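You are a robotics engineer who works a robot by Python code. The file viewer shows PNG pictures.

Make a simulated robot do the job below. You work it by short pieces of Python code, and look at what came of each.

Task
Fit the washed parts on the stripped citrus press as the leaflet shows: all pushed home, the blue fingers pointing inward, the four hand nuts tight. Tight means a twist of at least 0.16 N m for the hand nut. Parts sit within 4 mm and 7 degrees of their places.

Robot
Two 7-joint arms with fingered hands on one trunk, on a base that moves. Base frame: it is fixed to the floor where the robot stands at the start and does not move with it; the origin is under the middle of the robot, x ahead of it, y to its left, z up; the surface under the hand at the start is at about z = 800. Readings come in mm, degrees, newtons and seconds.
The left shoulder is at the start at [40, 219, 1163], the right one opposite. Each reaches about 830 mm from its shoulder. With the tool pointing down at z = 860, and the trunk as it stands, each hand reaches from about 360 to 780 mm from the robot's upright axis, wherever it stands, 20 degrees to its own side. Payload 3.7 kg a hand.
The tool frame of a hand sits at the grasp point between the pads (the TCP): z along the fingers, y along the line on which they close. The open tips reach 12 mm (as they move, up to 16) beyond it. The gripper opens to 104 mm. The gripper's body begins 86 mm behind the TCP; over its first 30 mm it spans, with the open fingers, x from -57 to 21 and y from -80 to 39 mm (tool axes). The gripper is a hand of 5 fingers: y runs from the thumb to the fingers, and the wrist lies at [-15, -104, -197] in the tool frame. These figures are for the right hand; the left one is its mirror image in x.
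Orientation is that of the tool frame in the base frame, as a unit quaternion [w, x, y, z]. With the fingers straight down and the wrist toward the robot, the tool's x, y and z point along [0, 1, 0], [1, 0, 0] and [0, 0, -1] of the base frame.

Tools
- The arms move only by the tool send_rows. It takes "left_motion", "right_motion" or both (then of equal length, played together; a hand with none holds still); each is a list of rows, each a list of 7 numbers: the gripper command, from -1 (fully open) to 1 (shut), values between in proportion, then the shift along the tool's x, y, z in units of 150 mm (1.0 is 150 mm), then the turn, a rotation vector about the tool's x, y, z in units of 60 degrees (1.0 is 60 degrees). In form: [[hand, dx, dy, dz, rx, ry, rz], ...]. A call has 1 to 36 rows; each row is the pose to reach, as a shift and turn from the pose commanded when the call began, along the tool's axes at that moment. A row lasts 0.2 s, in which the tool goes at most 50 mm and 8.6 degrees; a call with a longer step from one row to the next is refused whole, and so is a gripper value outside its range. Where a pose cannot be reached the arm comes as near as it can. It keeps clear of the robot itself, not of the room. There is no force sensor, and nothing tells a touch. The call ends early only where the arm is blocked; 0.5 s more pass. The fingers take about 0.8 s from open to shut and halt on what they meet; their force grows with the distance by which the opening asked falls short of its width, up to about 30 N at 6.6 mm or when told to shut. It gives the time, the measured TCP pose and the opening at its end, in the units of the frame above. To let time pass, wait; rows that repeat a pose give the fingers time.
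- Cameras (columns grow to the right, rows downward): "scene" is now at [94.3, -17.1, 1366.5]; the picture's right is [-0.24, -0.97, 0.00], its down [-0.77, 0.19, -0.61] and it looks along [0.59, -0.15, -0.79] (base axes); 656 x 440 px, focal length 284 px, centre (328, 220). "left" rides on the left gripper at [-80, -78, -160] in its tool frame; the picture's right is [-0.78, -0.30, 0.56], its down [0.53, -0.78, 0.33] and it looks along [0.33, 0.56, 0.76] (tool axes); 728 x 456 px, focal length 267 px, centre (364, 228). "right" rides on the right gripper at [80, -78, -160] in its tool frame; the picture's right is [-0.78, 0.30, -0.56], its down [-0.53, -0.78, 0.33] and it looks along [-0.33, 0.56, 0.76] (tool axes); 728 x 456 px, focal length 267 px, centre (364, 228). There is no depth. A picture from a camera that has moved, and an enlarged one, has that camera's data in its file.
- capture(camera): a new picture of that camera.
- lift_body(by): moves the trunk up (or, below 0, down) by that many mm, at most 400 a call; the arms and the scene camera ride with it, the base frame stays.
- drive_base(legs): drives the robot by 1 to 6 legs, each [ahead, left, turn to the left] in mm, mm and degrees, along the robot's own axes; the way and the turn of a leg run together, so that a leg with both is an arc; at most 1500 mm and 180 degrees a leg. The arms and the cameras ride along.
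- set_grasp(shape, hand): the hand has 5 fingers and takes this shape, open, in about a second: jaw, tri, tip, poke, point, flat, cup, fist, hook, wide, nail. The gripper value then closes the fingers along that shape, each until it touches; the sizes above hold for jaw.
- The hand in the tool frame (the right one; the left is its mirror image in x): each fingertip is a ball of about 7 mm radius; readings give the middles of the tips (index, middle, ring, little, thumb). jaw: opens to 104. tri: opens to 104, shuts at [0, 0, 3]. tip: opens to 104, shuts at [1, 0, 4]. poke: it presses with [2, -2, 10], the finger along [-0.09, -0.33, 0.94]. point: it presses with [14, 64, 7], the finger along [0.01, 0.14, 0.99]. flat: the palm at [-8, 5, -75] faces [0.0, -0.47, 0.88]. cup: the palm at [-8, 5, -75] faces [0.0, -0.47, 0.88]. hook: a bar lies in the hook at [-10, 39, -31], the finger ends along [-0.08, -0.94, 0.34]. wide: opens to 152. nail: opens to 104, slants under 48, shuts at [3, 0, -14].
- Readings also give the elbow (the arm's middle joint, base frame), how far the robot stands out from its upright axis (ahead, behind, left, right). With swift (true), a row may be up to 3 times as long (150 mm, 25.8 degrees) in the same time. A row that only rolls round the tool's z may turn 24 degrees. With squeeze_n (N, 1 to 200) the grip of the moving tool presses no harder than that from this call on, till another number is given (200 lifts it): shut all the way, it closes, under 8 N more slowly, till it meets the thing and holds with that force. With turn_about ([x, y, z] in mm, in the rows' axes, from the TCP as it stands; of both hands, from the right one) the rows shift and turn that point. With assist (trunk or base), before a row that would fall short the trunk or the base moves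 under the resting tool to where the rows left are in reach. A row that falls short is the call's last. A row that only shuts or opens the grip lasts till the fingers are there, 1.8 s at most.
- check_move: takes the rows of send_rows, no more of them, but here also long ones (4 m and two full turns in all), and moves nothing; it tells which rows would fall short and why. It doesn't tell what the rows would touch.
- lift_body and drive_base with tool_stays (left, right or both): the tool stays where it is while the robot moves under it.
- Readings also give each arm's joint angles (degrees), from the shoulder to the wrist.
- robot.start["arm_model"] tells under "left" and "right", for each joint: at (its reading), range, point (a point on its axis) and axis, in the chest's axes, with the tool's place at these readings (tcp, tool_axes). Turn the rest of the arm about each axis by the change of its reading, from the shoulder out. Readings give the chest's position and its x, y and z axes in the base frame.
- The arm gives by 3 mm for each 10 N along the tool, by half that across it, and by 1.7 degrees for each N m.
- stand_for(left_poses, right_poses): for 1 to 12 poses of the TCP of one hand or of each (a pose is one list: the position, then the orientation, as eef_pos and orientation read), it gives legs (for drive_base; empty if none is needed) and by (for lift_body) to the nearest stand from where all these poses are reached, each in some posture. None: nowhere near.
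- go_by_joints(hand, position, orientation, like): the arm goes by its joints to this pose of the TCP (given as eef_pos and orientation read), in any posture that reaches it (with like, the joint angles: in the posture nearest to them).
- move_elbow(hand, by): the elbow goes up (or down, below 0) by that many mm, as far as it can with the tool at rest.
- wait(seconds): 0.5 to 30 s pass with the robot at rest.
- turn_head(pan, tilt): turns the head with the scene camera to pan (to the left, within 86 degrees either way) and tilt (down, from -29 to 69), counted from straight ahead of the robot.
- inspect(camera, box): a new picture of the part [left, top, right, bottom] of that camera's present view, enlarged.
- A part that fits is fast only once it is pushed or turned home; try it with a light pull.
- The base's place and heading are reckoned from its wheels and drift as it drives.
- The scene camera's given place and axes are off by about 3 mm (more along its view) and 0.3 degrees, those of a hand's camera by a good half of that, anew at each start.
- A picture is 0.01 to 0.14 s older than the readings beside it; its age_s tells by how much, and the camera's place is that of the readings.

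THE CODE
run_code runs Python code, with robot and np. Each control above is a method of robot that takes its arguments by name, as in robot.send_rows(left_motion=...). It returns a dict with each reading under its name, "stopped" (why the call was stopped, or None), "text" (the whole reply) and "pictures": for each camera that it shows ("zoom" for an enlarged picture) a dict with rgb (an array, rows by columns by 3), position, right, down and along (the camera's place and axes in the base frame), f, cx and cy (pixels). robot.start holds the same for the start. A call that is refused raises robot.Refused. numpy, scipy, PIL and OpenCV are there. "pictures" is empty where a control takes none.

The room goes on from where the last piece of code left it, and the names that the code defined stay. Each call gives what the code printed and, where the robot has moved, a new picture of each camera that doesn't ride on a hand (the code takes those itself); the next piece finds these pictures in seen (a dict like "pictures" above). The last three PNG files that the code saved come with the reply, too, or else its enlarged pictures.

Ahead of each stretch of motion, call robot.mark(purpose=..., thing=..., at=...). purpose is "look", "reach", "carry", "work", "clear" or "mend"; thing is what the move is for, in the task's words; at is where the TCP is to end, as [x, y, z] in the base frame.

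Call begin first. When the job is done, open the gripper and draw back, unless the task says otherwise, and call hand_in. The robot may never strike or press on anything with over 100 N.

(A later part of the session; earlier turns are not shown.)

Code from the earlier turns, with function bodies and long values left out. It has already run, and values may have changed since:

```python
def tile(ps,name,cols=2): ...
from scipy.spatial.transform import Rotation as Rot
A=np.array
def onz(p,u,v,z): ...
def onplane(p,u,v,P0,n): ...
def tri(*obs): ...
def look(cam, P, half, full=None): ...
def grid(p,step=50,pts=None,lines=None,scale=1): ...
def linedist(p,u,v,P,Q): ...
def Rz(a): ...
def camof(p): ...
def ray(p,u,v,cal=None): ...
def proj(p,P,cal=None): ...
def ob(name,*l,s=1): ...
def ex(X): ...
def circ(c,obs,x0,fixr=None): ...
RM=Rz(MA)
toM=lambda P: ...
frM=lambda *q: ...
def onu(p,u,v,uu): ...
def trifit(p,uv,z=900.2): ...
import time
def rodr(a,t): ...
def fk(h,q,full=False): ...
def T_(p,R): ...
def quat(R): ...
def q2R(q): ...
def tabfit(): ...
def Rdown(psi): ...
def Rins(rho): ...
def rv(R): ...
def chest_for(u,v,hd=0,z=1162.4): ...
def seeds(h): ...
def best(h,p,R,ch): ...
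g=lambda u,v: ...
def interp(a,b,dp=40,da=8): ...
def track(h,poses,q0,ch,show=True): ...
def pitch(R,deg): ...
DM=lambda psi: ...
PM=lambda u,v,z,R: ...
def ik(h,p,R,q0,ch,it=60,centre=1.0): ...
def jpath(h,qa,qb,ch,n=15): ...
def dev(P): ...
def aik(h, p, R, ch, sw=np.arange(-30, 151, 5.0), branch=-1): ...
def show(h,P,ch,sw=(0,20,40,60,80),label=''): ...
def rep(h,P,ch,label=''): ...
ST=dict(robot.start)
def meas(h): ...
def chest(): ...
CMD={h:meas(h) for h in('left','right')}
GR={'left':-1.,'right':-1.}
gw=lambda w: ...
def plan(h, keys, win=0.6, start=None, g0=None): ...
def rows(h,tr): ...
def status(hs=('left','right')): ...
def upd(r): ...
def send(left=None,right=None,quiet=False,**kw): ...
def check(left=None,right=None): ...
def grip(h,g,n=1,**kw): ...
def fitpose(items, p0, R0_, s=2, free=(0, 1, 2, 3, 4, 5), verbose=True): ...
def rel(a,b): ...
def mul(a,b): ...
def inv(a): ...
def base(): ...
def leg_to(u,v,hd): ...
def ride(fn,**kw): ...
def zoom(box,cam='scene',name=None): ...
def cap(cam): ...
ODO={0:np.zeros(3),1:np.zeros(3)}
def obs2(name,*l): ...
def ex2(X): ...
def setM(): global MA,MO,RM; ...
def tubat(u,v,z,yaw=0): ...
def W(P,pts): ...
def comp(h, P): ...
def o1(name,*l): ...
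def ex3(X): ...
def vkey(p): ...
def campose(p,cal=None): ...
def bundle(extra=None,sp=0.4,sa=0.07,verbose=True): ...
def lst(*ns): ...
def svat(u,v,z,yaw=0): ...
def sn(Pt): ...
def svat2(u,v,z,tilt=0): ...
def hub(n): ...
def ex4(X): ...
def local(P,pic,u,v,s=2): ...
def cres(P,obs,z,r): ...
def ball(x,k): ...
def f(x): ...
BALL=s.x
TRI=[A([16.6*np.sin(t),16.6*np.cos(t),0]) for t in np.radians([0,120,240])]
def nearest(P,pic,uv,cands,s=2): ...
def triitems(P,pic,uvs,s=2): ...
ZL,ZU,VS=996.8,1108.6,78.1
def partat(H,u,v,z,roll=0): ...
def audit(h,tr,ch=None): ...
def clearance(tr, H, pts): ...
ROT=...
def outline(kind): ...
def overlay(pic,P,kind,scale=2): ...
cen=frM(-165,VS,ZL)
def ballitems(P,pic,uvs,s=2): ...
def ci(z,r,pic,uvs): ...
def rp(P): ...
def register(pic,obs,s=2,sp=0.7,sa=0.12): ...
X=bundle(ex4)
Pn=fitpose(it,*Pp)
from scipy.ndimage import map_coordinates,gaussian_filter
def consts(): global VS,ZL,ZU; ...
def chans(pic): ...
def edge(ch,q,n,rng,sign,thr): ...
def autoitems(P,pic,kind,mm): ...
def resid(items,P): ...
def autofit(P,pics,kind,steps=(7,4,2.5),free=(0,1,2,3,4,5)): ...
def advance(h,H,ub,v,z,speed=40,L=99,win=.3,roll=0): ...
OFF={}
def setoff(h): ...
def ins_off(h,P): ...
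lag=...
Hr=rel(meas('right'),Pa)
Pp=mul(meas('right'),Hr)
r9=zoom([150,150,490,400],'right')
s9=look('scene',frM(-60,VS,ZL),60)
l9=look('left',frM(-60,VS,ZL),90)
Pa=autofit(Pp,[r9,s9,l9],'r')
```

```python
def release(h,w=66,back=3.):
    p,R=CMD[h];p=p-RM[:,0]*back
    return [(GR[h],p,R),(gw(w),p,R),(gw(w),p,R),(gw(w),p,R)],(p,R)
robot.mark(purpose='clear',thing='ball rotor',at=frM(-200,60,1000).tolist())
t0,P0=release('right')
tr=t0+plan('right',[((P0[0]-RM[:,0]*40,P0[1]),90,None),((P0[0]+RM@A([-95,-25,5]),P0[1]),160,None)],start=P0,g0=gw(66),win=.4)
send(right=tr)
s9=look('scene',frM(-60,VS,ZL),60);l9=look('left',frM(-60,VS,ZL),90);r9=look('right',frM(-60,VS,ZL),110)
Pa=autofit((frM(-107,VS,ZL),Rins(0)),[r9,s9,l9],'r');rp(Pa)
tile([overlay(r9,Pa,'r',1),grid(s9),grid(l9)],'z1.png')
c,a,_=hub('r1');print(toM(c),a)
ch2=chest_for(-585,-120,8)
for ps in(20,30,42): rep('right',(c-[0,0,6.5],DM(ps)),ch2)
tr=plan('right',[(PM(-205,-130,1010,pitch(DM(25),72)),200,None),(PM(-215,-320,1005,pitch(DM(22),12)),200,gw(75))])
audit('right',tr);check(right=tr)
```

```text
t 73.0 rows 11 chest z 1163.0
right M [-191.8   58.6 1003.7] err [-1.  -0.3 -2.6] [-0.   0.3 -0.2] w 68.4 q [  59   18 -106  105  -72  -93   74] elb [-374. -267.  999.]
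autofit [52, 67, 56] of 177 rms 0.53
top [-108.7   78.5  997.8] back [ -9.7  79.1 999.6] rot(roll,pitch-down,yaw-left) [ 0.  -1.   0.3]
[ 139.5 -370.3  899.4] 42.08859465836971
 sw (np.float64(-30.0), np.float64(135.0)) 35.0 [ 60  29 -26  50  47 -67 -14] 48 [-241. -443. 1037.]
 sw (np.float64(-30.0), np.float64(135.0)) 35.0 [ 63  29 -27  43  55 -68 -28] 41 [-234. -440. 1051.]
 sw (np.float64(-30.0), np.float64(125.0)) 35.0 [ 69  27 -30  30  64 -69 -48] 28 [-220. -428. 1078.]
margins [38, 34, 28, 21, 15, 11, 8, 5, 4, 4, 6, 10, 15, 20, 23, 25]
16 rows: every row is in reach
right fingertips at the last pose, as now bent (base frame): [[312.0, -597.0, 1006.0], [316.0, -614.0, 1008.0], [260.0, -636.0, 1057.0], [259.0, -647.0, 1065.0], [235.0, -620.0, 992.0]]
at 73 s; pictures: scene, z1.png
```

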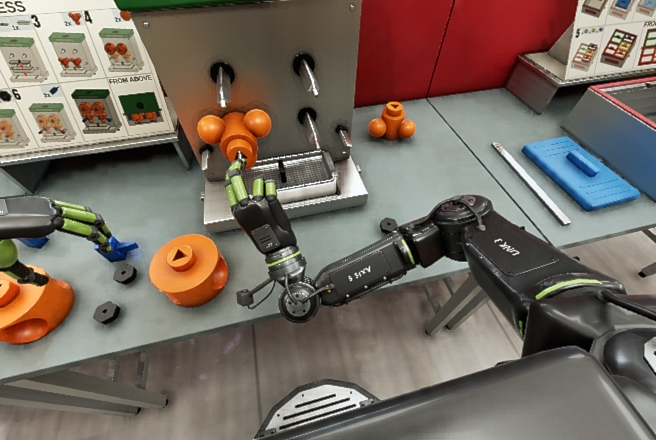

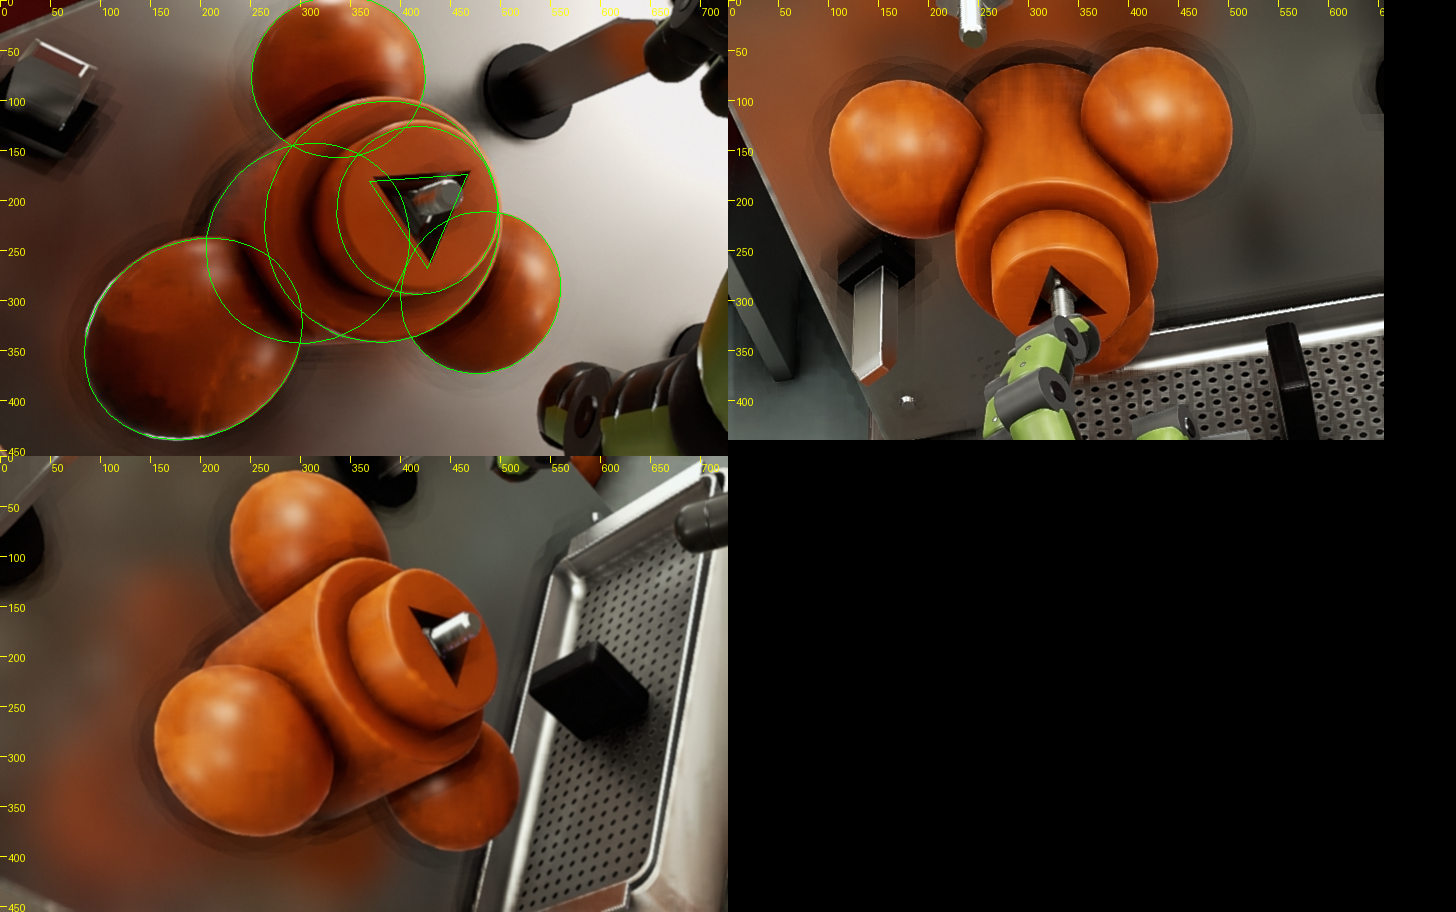

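```python
robot.mark(purpose='reach',thing='ball rotor',at=(c-[0,0,6.5]).tolist())
tr=plan('right',[(PM(-195,-170,990,pitch(DM(25),78)),210,None),(PM(-185,-340,1000,pitch(DM(22),12)),200,gw(75))])
audit('right',tr);r=check(right=tr)
assert 'every row' in r['text']
send(right=tr)
leg=leg_to(-585,-120,8);print(leg)
r=ride(robot.drive_base,legs=[leg]);STAND=2
S=cap('scene');s2a=look('scene',frM(-70,-60,1040),100,S)
grid(s2a,pts=[X[k] for k in('tLL','tLR','tUL','tUR','rLR','rUL','rUR','pRa','pRta')] if 0 else None,scale=2).save('z1.png')
```

```text
margins [38, 35, 31, 26, 22, 20, 18, 16, 13, 11, 11, 12, 15, 18, 23, 28, 32, 33]
18 rows: every row is in reach
right fingertips at the last pose, as now bent (base frame): [[337.0, -623.0, 1001.0], [341.0, -639.0, 1002.0], [286.0, -662.0, 1052.0], [284.0, -672.0, 1060.0], [260.0, -646.0, 987.0]]
t 77.8 rows 18 chest z 1162.5
right M [-185.4 -340.1  998.1] err [-0.4 -0.1 -1.9] [0.1 0.2 0. ] w 77.1 q [ 97  86 -95 111  82 -44   6] elb [-589. -505. 1166.]
[78.8895374484416, -152.84623038876262, 7.694667459645398]
None t 79.7 base [-588.  -111.8    0. ] 7.805332540354601 chest z 1161.6
left M [-246.4  234.4 1000.2] err [0. 0. 0.] [0. 0. 0.] w 70.2 q [ 78  84 -70 116 112 -65 -33] elb [-569.  424. 1160.]
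right M [ -50.6 -416.4  998.1] err [0. 0. 0.] [0. 0. 0.] w 77.1 q [ 97  86 -95 111  82 -44   6] elb [-431. -633. 1169.]
Traceback (most recent call last):
  File "code74", line 9, in <module>
    S=cap('scene');s2a=look('scene',frM(-70,-60,1040),100,S)
                       ~~~~^^^^^^^^^^^^^^^^^^^^^^^^^^^^^^^^^
  File "code4", line 29, in look
    u,v=proj(p,P);H,W=p['rgb'].shape[:2]
        ~~~~^^^^^
  File "code10", line 21, in proj
    o,R=campose(p,cal);d=(A(P,float)-o)@R
        ~~~~~~~^^^^^^^
  File "code47", line 14, in campose
    d=cal.get('odo',ODO)[p.get('st',0)]
      ~~~~~~~~~~~~~~~~~~^^^^^^^^^^^^^^^
KeyError: 2
at 80 s; pictures: scene
```

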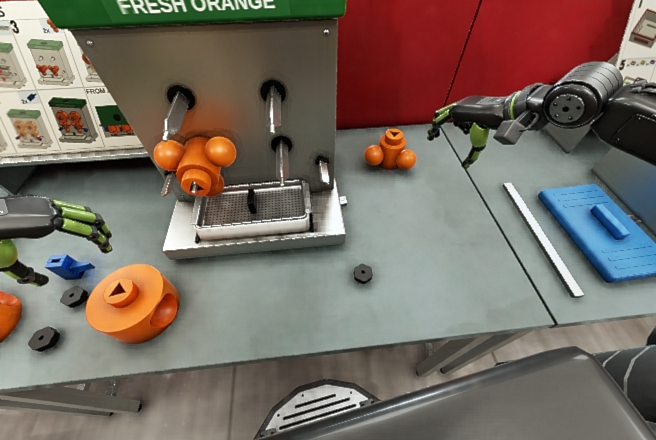

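```python
ODO[2]=np.zeros(3)
S=cap('scene');s2a=zoom([150,70,350,205]);s2b=zoom([325,110,445,190]);s2c=zoom([20,260,160,355]);s2d=zoom([320,225,400,290])
grid(s2a,pts=[X[k] for k in('tLL','tLR','tUL','tUR','rLR','rUL','rUR','pRa','pRta')],scale=2).save('z1.png')
tile([grid(s2b),grid(s2c),grid(s2d),grid(cap('right'))],'z2.png')
```

```text
at 80 s; pictures: z1.png, z2.png
```

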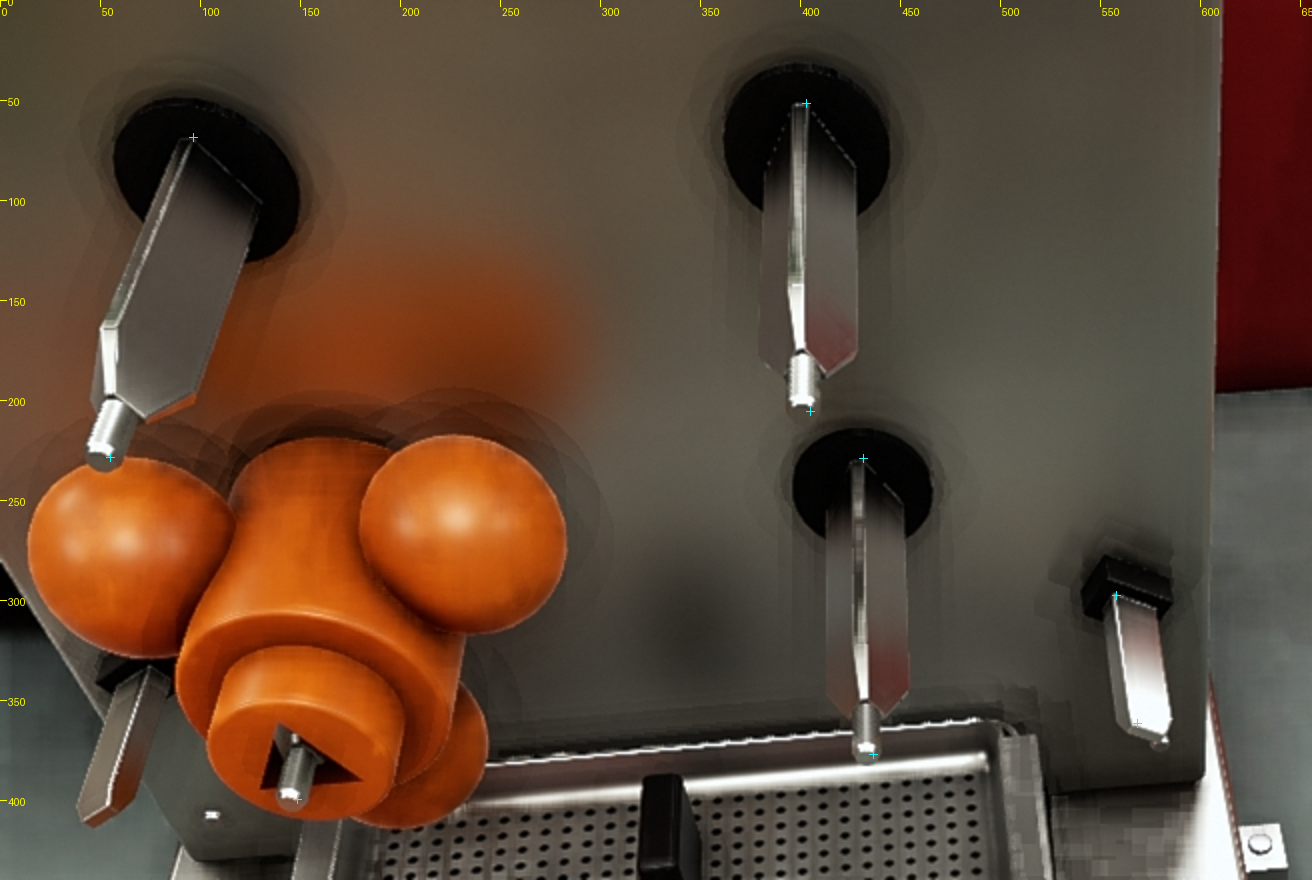

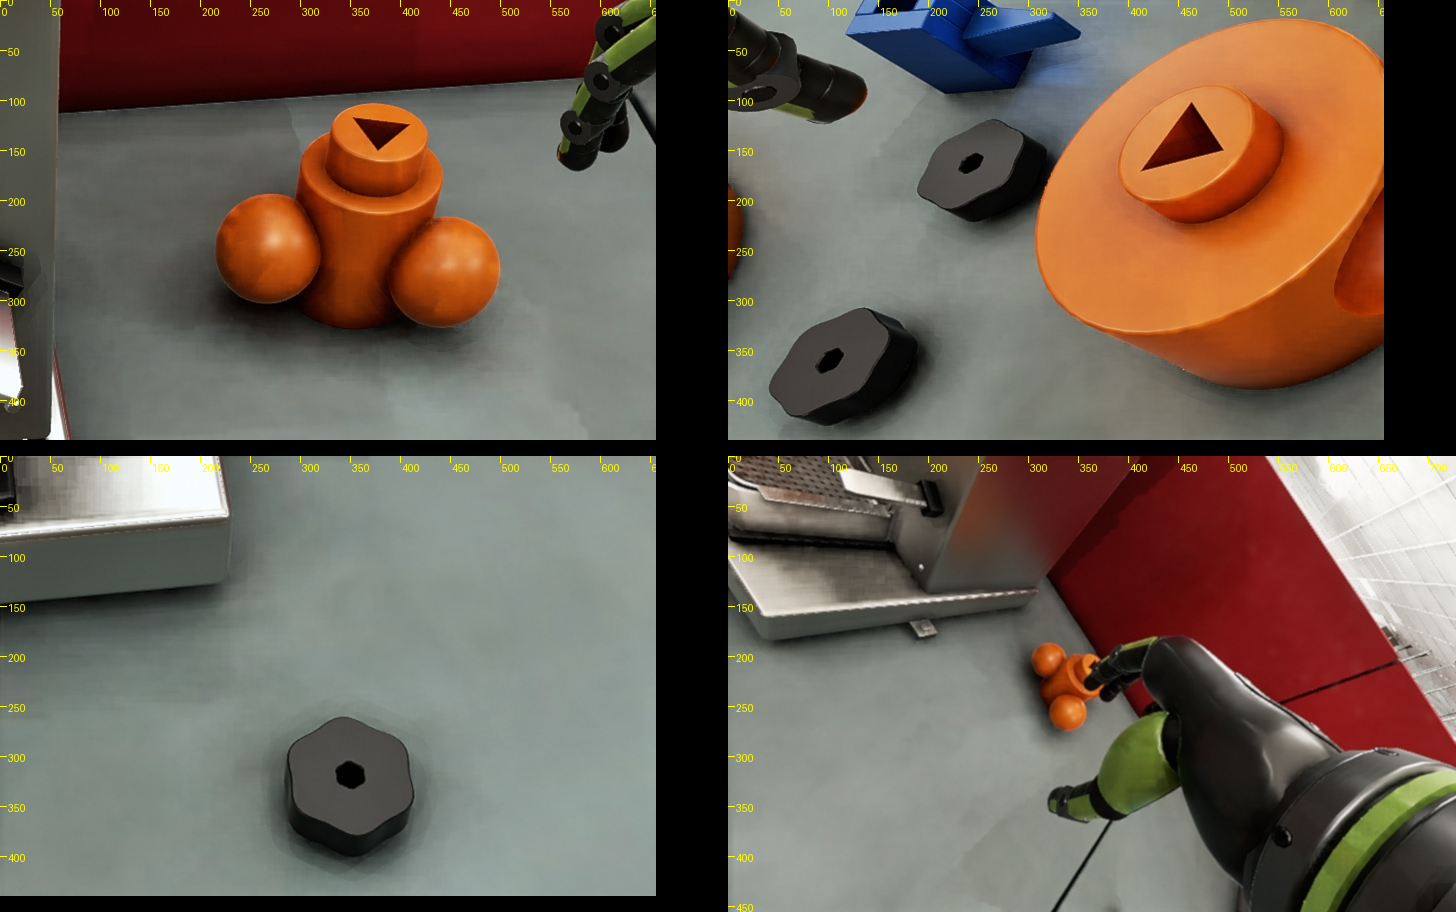

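```python
for n,u,v in [('tUL',103,460),('tUR',802,409),('tLR',866,753),('tLL',292,798),('rUL',187,138),('rUR',799,103),('rLR',858,461),('kUR',796,284),('kLR',862,647),('pRa',1113,595),('pRb',1156,610)]: obs2(n,(s2a,u,v))
for n,u,v in [('r1a',352,117),('r1b',411,125),('r1c',379,151)]: o1(n,(s2b,u,v))
for n,u,v in [('d2a',464,102),('d2b',496,150),('d2c',413,171),('n2',243,163),('n1',102,361)]: o1(n,(s2c,u,v))
o1('n4',(s2d,350,319));o1('baseFR',(s2d,228,59))
t=time.time();X=bundle(ex4,verbose=False);setM();consts();print(time.time()-t);lst('tLR','tUL','n1','n4','d2a','r1a','b1nlb')
c,a,_=hub('r1');print(toM(c),a)
Rg=DM(30)
tr=plan('right',[((c+[0,0,75]+RM@A([-25,-5,0]),Rg),190,gw(68)),((c+[0,0,26],Rg),90,gw(64))])
r=check(right=tr);assert 'every row' in r['text']
send(right=tr)
r8=look('right',c,130);s8=look('scene',c-[0,0,40],50)
P1=autofit((c,DM(a)),[r8],'r',free=(0,1,5));print(toM(P1[0]),np.degrees(rv(P1[1]@DM(a).T)))
tile([overlay(r8,P1,'r',1),overlay(s8,P1,'r',1)],'z1.png')
```

```text
{'scene': [0.64, 0.02, -2.73, -0.09, 0.05, 0.29], 'left': [1.26, 0.05, 1.21, 0.12, -0.05, 0.09], 'right': [1.22, -1.38, 0.63, -0.1, -0.16, 0.04]} {0: [0.04, 3.71, 0.06], 1: [-0.06, 1.84, 0.04], 2: [0.0, 0.0, 0.0]} rms 0.55 sd [0.7 0.7 0.7 0.4 0.6 0.6 0.6 0.5 0.5]
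M [ 548.6 -339.2    0. ] -11.486528452296199
998.5530727478549 1110.6848475772224 78.09712254875663
4.252743244171143
tLR [-123.   -78.1  998.5] [0.7, 0.9, 0.2, 0.3, 0.2, 0.2, 0.2, 0.2, 1.1, 0.7]
tUL [-123.    78.1 1110.7] [0.4, 0.3, 0.2, 0.3, 0.3, 0.0]
n1 [-288.2  391.9  820.5] [0.2, 0.1, 0.1, 0.2, 0.3]
n4 [-221.1 -225.2  820.6] [0.2, 0.3, 0.5, 0.2, 0.1]
d2a [-230.7  227.4  898.2] [0.2, 0.0, 0.2, 0.2]
r1a [ 152.1 -359.3  899.3] [0.5, 0.3, 0.1, 0.2]
b1nlb [-158.5  417.9  799. ] [0.3, 0.1, 0.2]
[ 139.8 -370.5  899.3] 41.980004198418705
11 rows: every row is in reach
right fingertips at the last pose, as now bent (base frame): [[650.0, -707.0, 921.0], [656.0, -723.0, 921.0], [613.0, -756.0, 980.0], [614.0, -767.0, 987.0], [569.0, -744.0, 922.0]]
t 82.8 rows 11 chest z 1160.9
right M [ 140.6 -370.1  925.6] err [0.8 0.4 0.3] [-0.2 -0.3  0.3] w 66.2 q [ 86  40 -90  44 103 -51 -23] elb [-235. -478. 1144.]
autofit [65] of 65 rms 0.34
[ 139.4 -370.   899.3] [0. 0. 0.]
at 83 s; pictures: scene, z1.png
```

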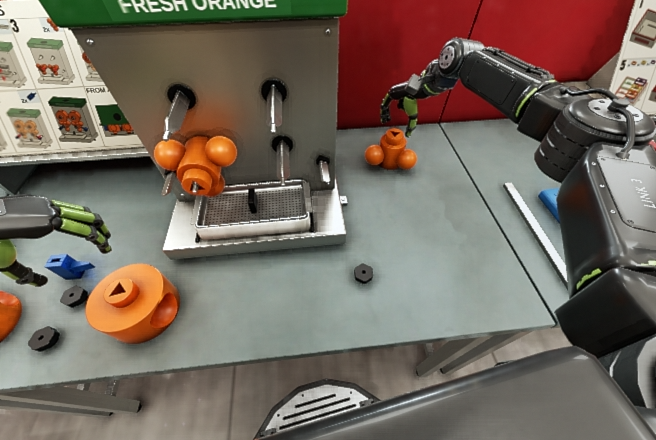

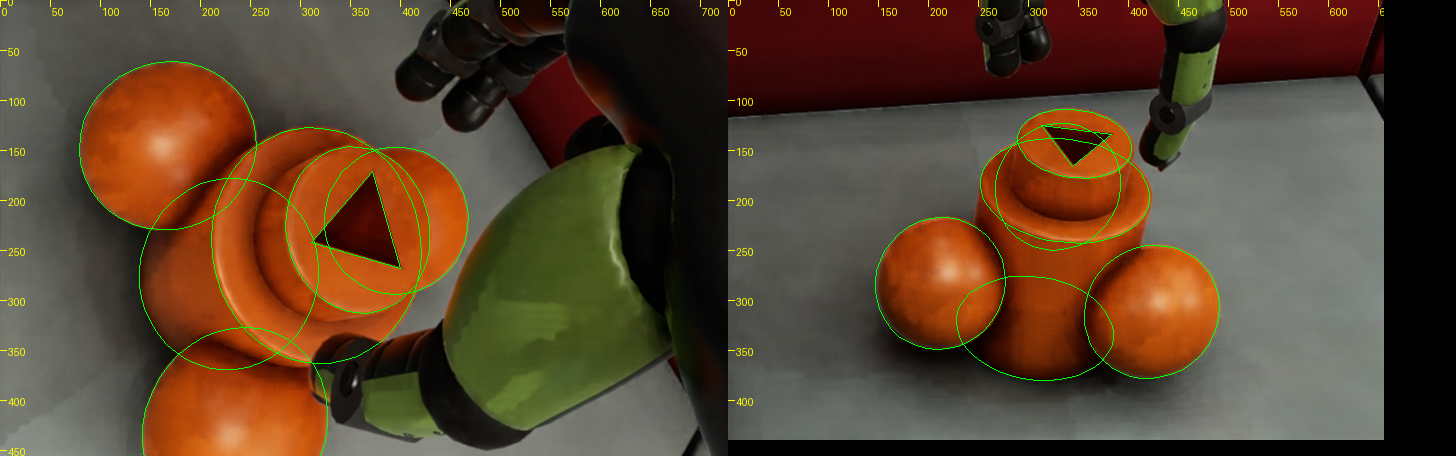

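```python
def pick_hub(h,P,Rg,depth=7.5):
    pg=P[0]-[0,0,depth]+Rg[:,1]*1.2
    send(**{h:plan(h,[(comp(h,(pg,Rg)),60,gw(60))],win=.4)},quiet=True)
    grip(h,1.0);print(ST[h+'_fingertips'])
pick_hub('right',P1,Rg)
r9=zoom([200,190,490,400],'right');Pa=autofit(P1,[r9],'r');Hr=rel(meas('right'),Pa);print(Hr[0],np.degrees(rv(Hr[1])))
robot.mark(purpose='carry',thing='ball rotor',at=partat(Hr,-107,-VS,ZL)[0].tolist())
p,R=CMD['right'];Pe=partat(Hr,-243,-VS,ZL)
tr=plan('right',[((p+[0,0,25],R),70,None),((p+RM@A([-25,0,70]),R),150,None),(PM(-110,-400,995,pitch(DM(20),45)),200,None,33),(PM(-232,-290,998,pitch(DM(0),85)),190,None,33),((Pe[0]+RM@A([0,-50,0]),Pe[1]),180,None),(Pe,120,None)])
audit('right',tr);r=check(right=tr);clearance(tr,Hr,ROT)
```

```text
t 85.9 rows 1 chest z 1160.9
right M [ 139.9 -370.5  893. ] err [ 0.3 -0.8  1.5] [-0.1  0.2 -0.2] w 35.1 q [ 82  38 -88  41 104 -49 -26] elb [-233. -475. 1126.]
[[9.0, 26.3, 4.2], [-8.9, 27.0, 3.6], [-25.1, -6.8, -61.4], [-35.4, -7.9, -66.9], [0.0, -27.9, 4.0]]
autofit [67] of 70 rms 0.40
[-0.5 -1.5 -5.7] [  0.3  -0.1 -11.6]
margins [39, 39, 42, 47, 57, 63, 56, 44, 32, 23, 15, 8, 3, 0, -1, -2, 0, 2, 5, 8, 10, 14, 18, 23, 27, 30, 32, 33]
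28 rows: right hand would fall short: row 15, 16, 17, 18, 19, 20 (row 15: joint 4 at its end (1 is at the shoulder); short by 22.0 mm and 6.0 degrees; another posture of the arm reaches the last pose; with assist the robot looks for a place from which the rows are in reach)
right fingertips at the last pose, as now bent (base frame): [[305.0, -365.0, 1027.0], [301.0, -382.0, 1024.0], [236.0, -378.0, 987.0], [228.0, -387.0, 984.0], [304.0, -363.0, 972.0]]
[(None, 800), (None, 807), (None, 821), (None, 840), (None, 856), (None, 867), (None, 871), (None, 874), (None, 878), (None, 881), (None, 882), (None, 884), (None, 886), (None, 887), (None, 889), (None, 893), (None, 898), (None, 903), (None, 908), (-155, 911), (-140, 913), (-140, 915), (-142, 916), (-143, 918), (-144, 918), (-144, 919), (-144, 919), (-144, 919)]
at 86 s; pictures: scene, 254_zoom.png
```

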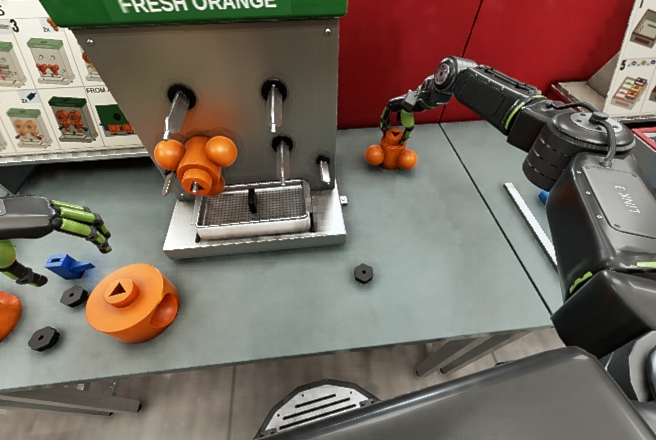

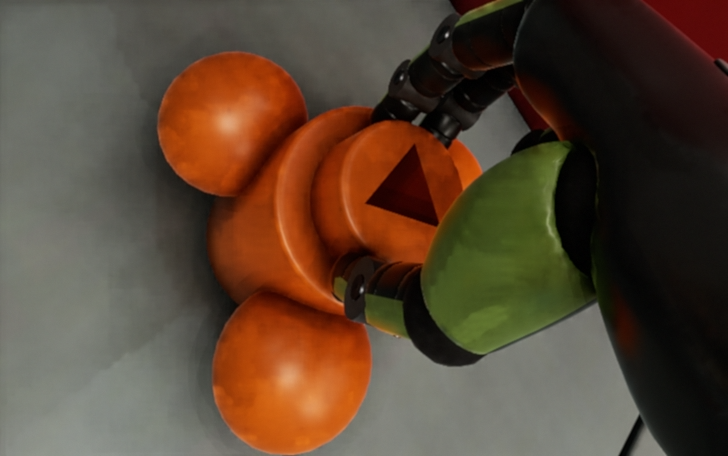

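```python
tr=plan('right',[((p+[0,0,25],R),70,None),((p+RM@A([-15,0,65]),R),150,None),(PM(30,-385,995,pitch(DM(20),45)),200,None,33),(PM(-120,-375,995,pitch(DM(0),88)),190,None,33),(PM(-238,-300,992,Rins(5)),190,None),((Pe[0]+RM@A([0,-50,0]),Pe[1]),180,None),(Pe,120,None)])
audit('right',tr);r=check(right=tr);clearance(tr,Hr,ROT)
assert 'every row' in r['text']
send(right=tr);print(ST['right_fingertips'])
def survey(h,H,kind,cen,steps=(9,6,4,2.5),name='z1.png',other=True):
    Pp=mul(meas(h),H);rp(Pp);o='left' if h=='right' else 'right'
    hb=[150,150,490,400] if h=='right' else [238,150,578,400]
    if kind=='d': hb=[120,120,520,420] if h=='right' else [208,120,608,420]
    pics=[zoom(hb,h),look('scene',cen,80 if kind=='r' else 100)]+([look(o,cen,110 if kind=='r' else 140)] if other else [])
    Pa=autofit(Pp,pics[:1],kind,steps);rp(Pa)
    Pa=autofit(Pa,pics,kind,(5,3.5,2.5));rp(Pa)
    tile([overlay(q,Pa,kind,1) for q in pics],name);return Pa,pics
Pa,pics=survey('right',Hr,'r',frM(-165,-VS,ZL))
```

```text
margins [39, 39, 41, 46, 56, 65, 65, 56, 48, 41, 36, 31, 27, 23, 21, 20, 19, 20, 20, 20, 17, 14, 13, 13, 14, 17, 20, 23, 27, 30, 32, 33]
32 rows: every row is in reach
right fingertips at the last pose, as now bent (base frame): [[305.0, -365.0, 1027.0], [301.0, -382.0, 1024.0], [236.0, -378.0, 987.0], [228.0, -387.0, 984.0], [304.0, -363.0, 972.0]]
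[(None, 800), (None, 807), (None, 821), (None, 840), (None, 856), (None, 865), (None, 868), (None, 873), (None, 878), (None, 880), (None, 882), (None, 884), (None, 886), (None, 887), (None, 889), (None, 893), (None, 897), (None, 903), (None, 908), (None, 911), (None, 912), (None, 911), (None, 911), (-161, 912), (-144, 913), (-144, 915), (-144, 916), (-144, 918), (-144, 918), (-144, 919), (-144, 919), (-144, 919)]
t 93.3 rows 32 chest z 1161.4
right M [-237.   -77.3  998.7] err [ 0.3  0.5 -1.4] [-0.2  0.3 -0.3] w 33.6 q [  16   13  -83  111 -110  -94   89] elb [-419. -366.  860.]
[[9.1, 24.6, 3.8], [-9.3, 25.3, 3.7], [-24.4, -4.4, -64.9], [-36.9, -5.0, -71.1], [0.0, -27.9, 4.0]]
top [-242.7  -77.5  997.2] back [-143.7  -78.   996.7] rot(roll,pitch-down,yaw-left) [-0.2  0.3 -0.3]
autofit [54] of 64 rms 0.40
top [-241.9  -82.7 1000.5] back [-143.   -81.   996.8] rot(roll,pitch-down,yaw-left) [-0.9  2.1  1. ]
autofit [56, 58, 24] of 150 rms 0.58
top [-245.1  -80.6  999.2] back [-146.2  -80.8  995.6] rot(roll,pitch-down,yaw-left) [-0.1  2.1 -0.1]
at 93 s; pictures: scene, z1.png
```

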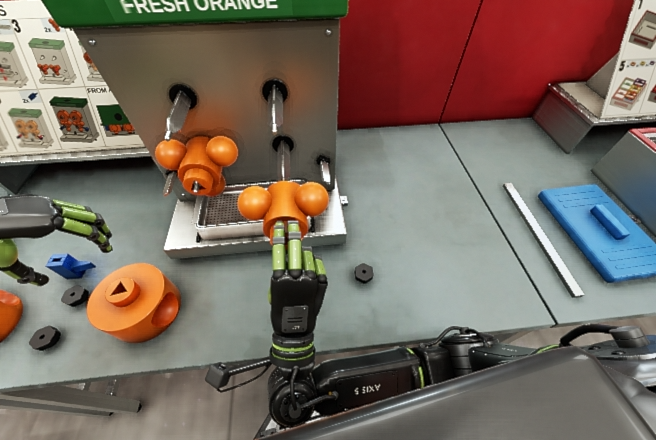

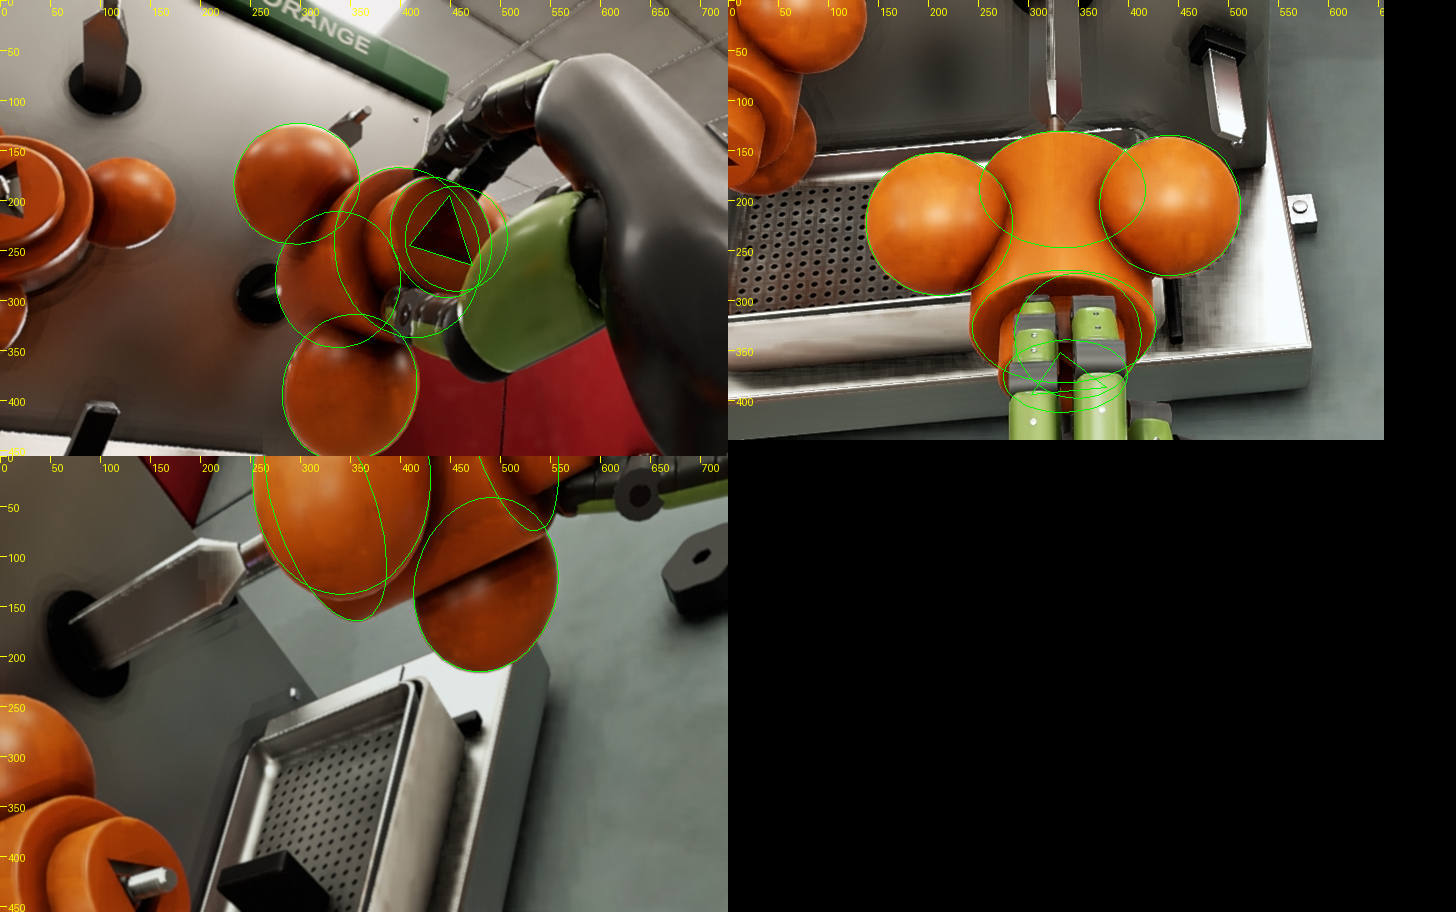

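```python
Hr=rel(meas('right'),Pa)
for ut in(-232,-170,-104): show('right',partat(Hr,ut,-VS,ZL),chest(),(30,45,60,75),str(ut))
print(ST['right_elbow'],toM(ST['right_elbow']))
a=zoom([380,290,600,437]);grid(a).save('z1.png')
```

```text
-232 30 [  12   11  -76  108 -114  -88   94] 27 [-442. -359.  855.]
-232 45 [  24   13  -88  108 -106 -100   90] 15 [-384. -360.  875.]
-232 60 [  36   12 -100  108  -99 -112   87] 3 [-332. -349.  904.]
-232 75 [  47    9 -111  108  -91 -124   86] -9 [-288. -326.  941.]
-170 30 [  13   10  -66  103 -111  -80  101] 33 [-432. -350.  857.]
-170 45 [  24   13  -78  103 -102  -92   97] 23 [-378. -361.  878.]
-170 60 [  36   14  -90  103  -93 -104   95] 11 [-327. -360.  909.]
-170 75 [  47   13 -103  103  -84 -116   96] -1 [-284. -347.  946.]
-104 30 [  17    7  -57   95 -109  -73  107] 30 [-411. -334.  862.]
-104 45 [ 27  12 -70  95 -99 -85 104] 30 [-364. -352.  885.]
-104 60 [ 37  14 -83  95 -89 -96 104] 19 [-319. -359.  916.]
-104 75 [  48   15  -96   95  -79 -107  105] 8 [-278. -354.  953.]
[65.3, -614.7, 860.4] [-418.8 -366.2  860.4]
at 93 s; pictures: z1.png
```

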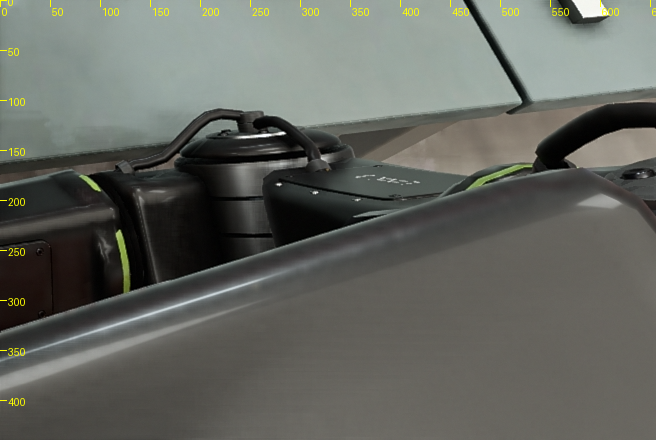

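```python
r=ride(robot.lift_body,by=60,tool_stays='right')
Pa,pics=survey('right',Hr,'r',frM(-165,-VS,ZL),steps=(5,3.5,2.5))
s9=pics[1];grid(s9,pts=[X[k] for k in('kLR','rLR','pRa','pRta','baseFR')],scale=2).save('z2.png')
```

```text
None t 94.8 base [-587.8 -113.4    0. ] 7.786528452296198 chest z 1218.9
left M [-245.3  233.9 1059.2] err [0. 0. 0.] [0. 0. 0.] w 70.2 q [ 78  84 -70 116 112 -66 -32] elb [-572.  423. 1213.]
right M [-236.4  -77.6  998. ] err [0. 0. 0.] [0. 0. 0.] w 33.1 q [  15   13  -84  100 -111  -99   98] elb [-428. -365.  915.]
top [-244.5  -80.8  998.4] back [-145.5  -81.1  995. ] rot(roll,pitch-down,yaw-left) [ 0.   2.  -0.1]
autofit [59] of 62 rms 0.43
top [-241.6  -80.9  999.5] back [-142.7  -81.2  994.8] rot(roll,pitch-down,yaw-left) [ 2.   2.7 -0.3]
autofit [58, 59, 48] of 171 rms 0.48
top [-245.1  -78.7  998. ] back [-146.2  -81.9  994.2] rot(roll,pitch-down,yaw-left) [ 1.8  2.2 -1.9]
at 95 s; pictures: scene, z1.png, z2.png
```

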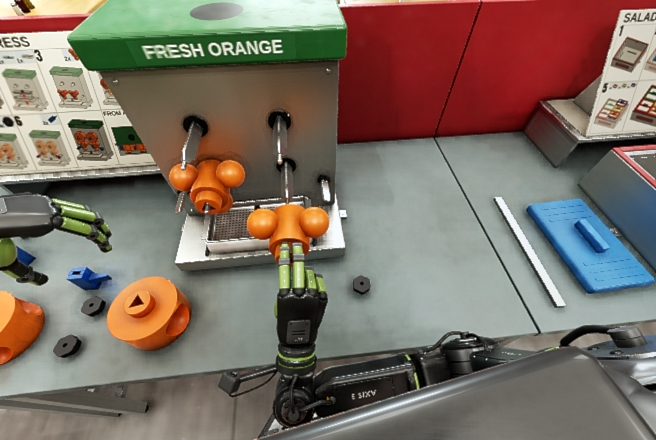

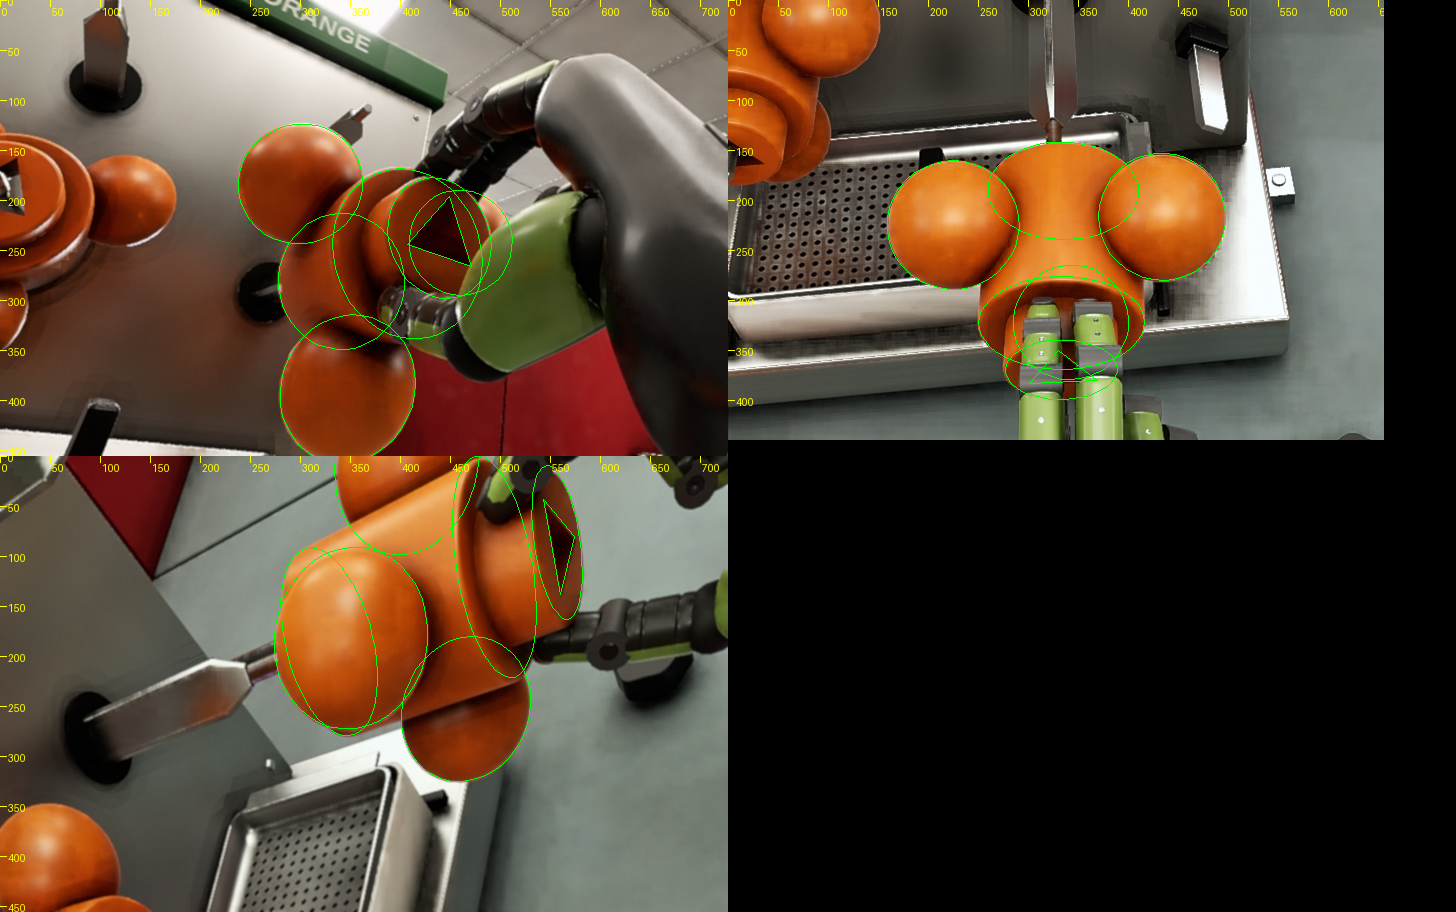

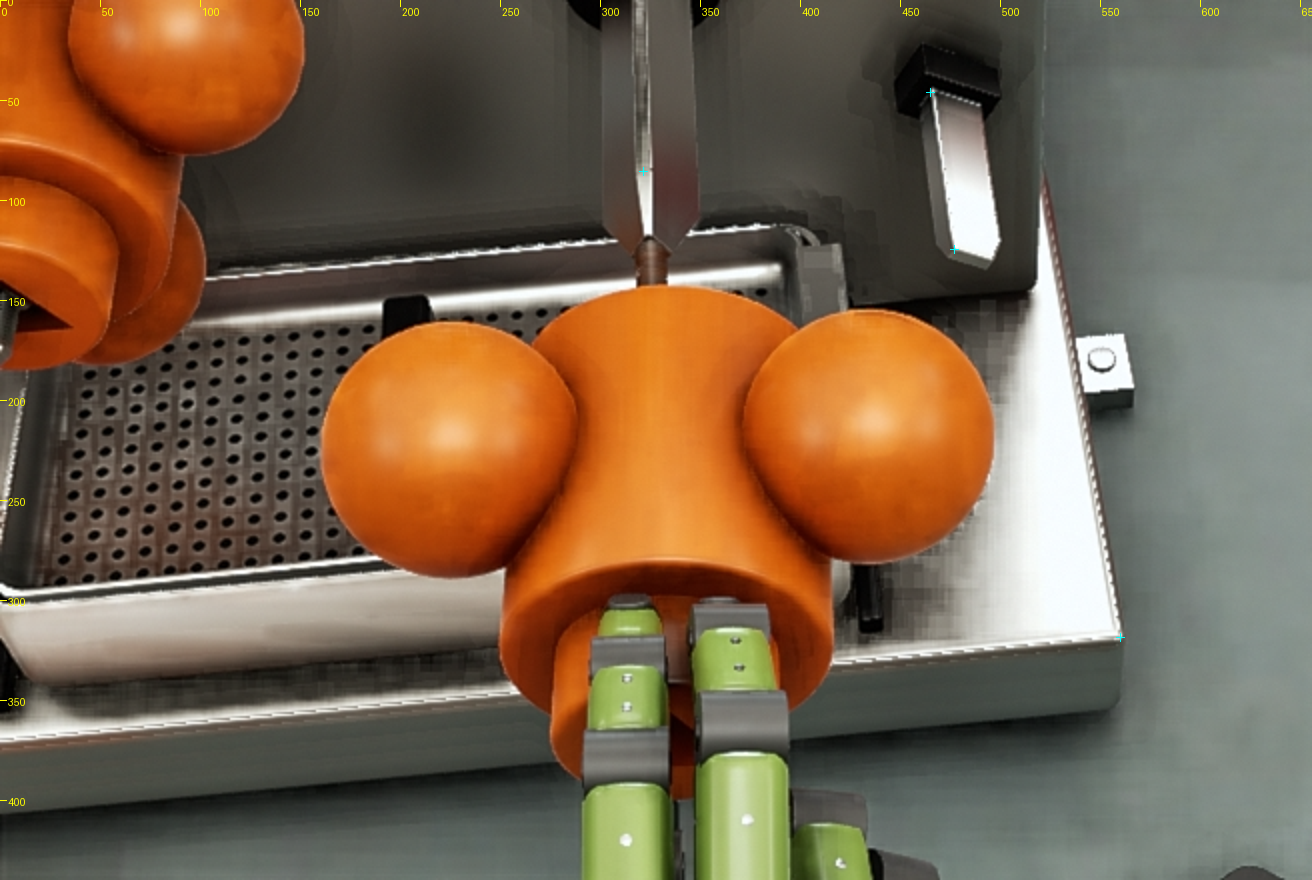

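```python
Pb=autofit(Pa,pics[1:],'r',(4,2.5));rp(Pb)
def blend(P,Q,t=.5): return (P[0]+(Q[0]-P[0])*t,P[1]@Rot.from_rotvec(rv(P[1].T@Q[1])*t).as_matrix())
Hr=rel(meas('right'),blend(Pa,Pb))
send(right=plan('right',[(comp('right',partat(Hr,-131-99,-VS,ZL)),35,None,10)],win=.4));print(ST['right_fingertips'])
Pa,pics=survey('right',Hr,'r',frM(-165,-VS,ZL),steps=(5,3.5,2.5))
Pb=autofit(Pa,pics[1:],'r',(4,2.5));rp(Pb)
```

```text
autofit [67, 49] of 118 rms 0.48
top [-244.9  -78.   996.5] back [-146.   -82.5  994.6] rot(roll,pitch-down,yaw-left) [ 1.2  1.1 -2.6]
t 96.4 rows 5 chest z 1218.9
right M [-223.1  -74.4 1000.4] err [-1.7  2.6  0.8] [-0.1 -0.1  0.5] w 33.3 q [  17   15  -84  100 -110  -97  101] elb [-418. -378.  923.]
[[8.6, 25.0, 3.9], [-9.3, 25.3, 3.7], [-24.4, -4.4, -64.9], [-36.9, -5.0, -71.1], [-2.2, -28.9, 2.3]]
top [-231.7  -75.6  999.4] back [-132.7  -74.8  999.5] rot(roll,pitch-down,yaw-left) [-0.1 -0.1  0.5]
autofit [54] of 59 rms 0.41
top [-229.3  -80.  1000.8] back [-130.4  -76.4  998.7] rot(roll,pitch-down,yaw-left) [-2.1  1.2  2.1]
autofit [59, 63, 45] of 172 rms 0.50
top [-230.7  -79.1 1000.1] back [-131.7  -77.2  999.1] rot(roll,pitch-down,yaw-left) [-3.4  0.5  1.1]
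autofit [67, 52] of 119 rms 0.47
top [-230.3  -78.5  997.7] back [-131.3  -77.8  999.6] rot(roll,pitch-down,yaw-left) [-3.9 -1.1  0.4]
at 96 s; pictures: scene, z1.png
```

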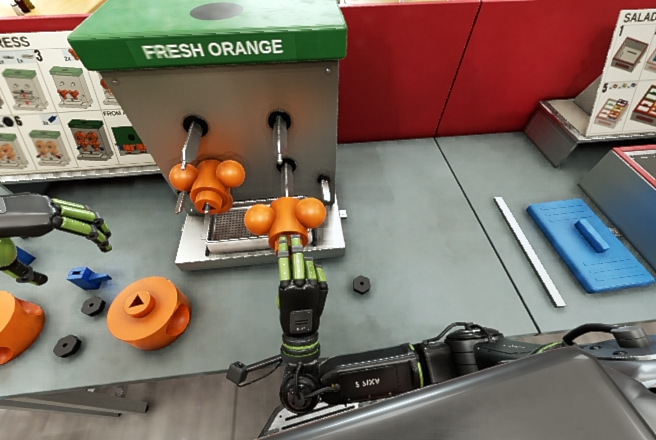

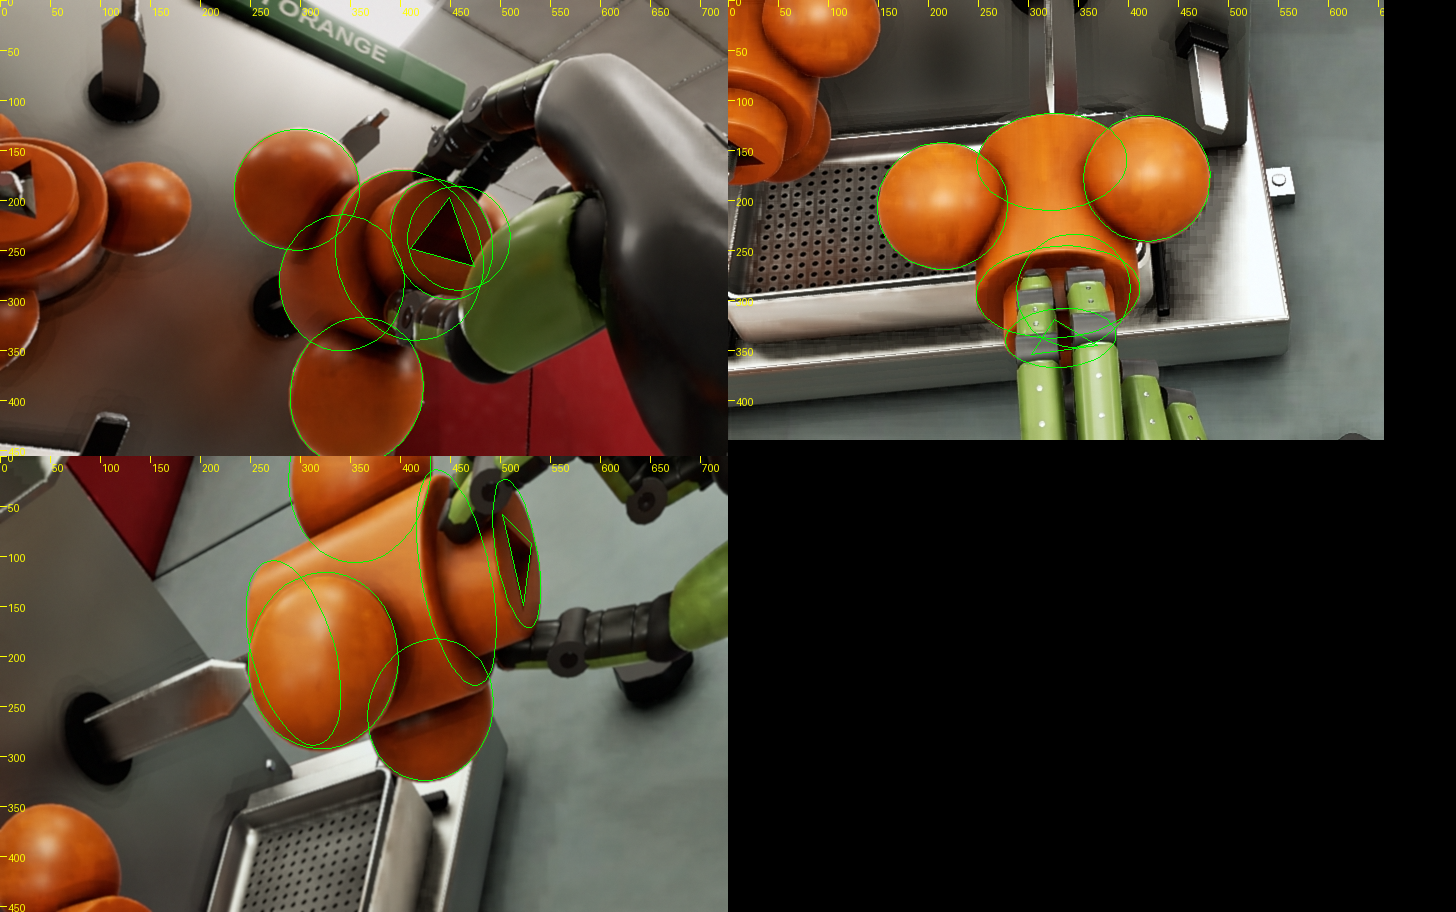

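```python
def lagof(h): return (CMD[h][0]-OFF[h][0]-meas(h)[0])@RM
def insert(h,H,v,z,L=99,stages=(-100,-78),push=-4):
    setoff(h)
    for ub in stages:
        advance(h,H,ub,v,z,L=L);lg=lagof(h);print('lag',lg)
        if lg[0]>3: print('resists');return False
    send(**{h:plan(h,[(ins_off(h,partat(H,-18-L,v,z)),55,None),(ins_off(h,partat(H,push-L,v,z)),20,None)],win=.3)});print(ST[h+'_fingertips'],'lag',lagof(h));rp(mul(meas(h),H));return True
Hr=rel(meas('right'),blend(Pa,Pb))
ok=insert('right',Hr,-VS,ZL+.3)
Pa,pics=survey('right',Hr,'r',frM(-70,-VS,ZL),steps=(5,3.5,2.5))
```

```text
t 97.9 rows 6 chest z 1218.9
right M [-190.6  -77.6 1000.1] err [-0.6 -1.1  0.4] [-0.2 -0.4  0.3] w 33.4 q [  19   13  -81   97 -107  -97  106] elb [-405. -364.  925.]
[[8.6, 25.0, 3.9], [-9.3, 25.3, 3.7], [-24.4, -4.4, -64.9], [-36.9, -5.0, -71.1], [-0.7, -29.2, 2.6]]
top [-198.   -81.8  998.3] back [-99.  -82.  998.8] rot(roll,pitch-down,yaw-left) [-0.1 -0.3 -0.1]
lag [-1.   3.7  0.5]
t 99.2 rows 5 chest z 1223.1
right M [-168.5  -75.7 1001. ] err [-0.6  0.8  1.3] [-0.3 -0.4  0.4] w 34.2 q [  21   13  -80   94 -105  -96  108] elb [-394. -364.  932.]
[[7.1, 25.7, 3.4], [-9.3, 26.0, 3.5], [-24.4, -4.4, -64.9], [-36.9, -5.0, -71.1], [-0.3, -28.5, 3.1]]
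top [-175.9  -79.9  999.2] back [-76.9 -80.  999.8] rot(roll,pitch-down,yaw-left) [-0.2 -0.3 -0. ]
lag [-1.1  1.8 -0.4]
t 101.6 rows 11 chest z 1222.1
right M [-100.1  -77.  1001.3] err [-6.1 -0.5  1.6] [-0.2 -0.4  0.5] w 34.2 q [ 27  12 -75  86 -99 -91 115] elb [-364. -353.  943.]
[[7.9, 23.7, 4.9], [-9.0, 25.6, 2.4], [-24.4, -4.4, -64.9], [-36.9, -5.0, -71.1], [-0.3, -28.5, 3.1]] lag [ 4.4  3.1 -0.7]
top [-107.4  -81.2  999.5] back [  -8.4  -81.2 1000.1] rot(roll,pitch-down,yaw-left) [-0.1 -0.4  0. ]
top [-107.4  -81.2  999.5] back [  -8.4  -81.2 1000.1] rot(roll,pitch-down,yaw-left) [-0.1 -0.4  0. ]
autofit [53] of 62 rms 0.52
top [-106.   -79.9 1000.7] back [  -7.   -78.8 1001. ] rot(roll,pitch-down,yaw-left) [ 1.6 -0.2  0.6]
autofit [46, 45, 25] of 129 rms 0.51
top [-108.5  -78.2  999.6] back [ -9.5 -77.8 999.1] rot(roll,pitch-down,yaw-left) [2.6 0.3 0.2]
at 102 s; pictures: scene, z1.png
```

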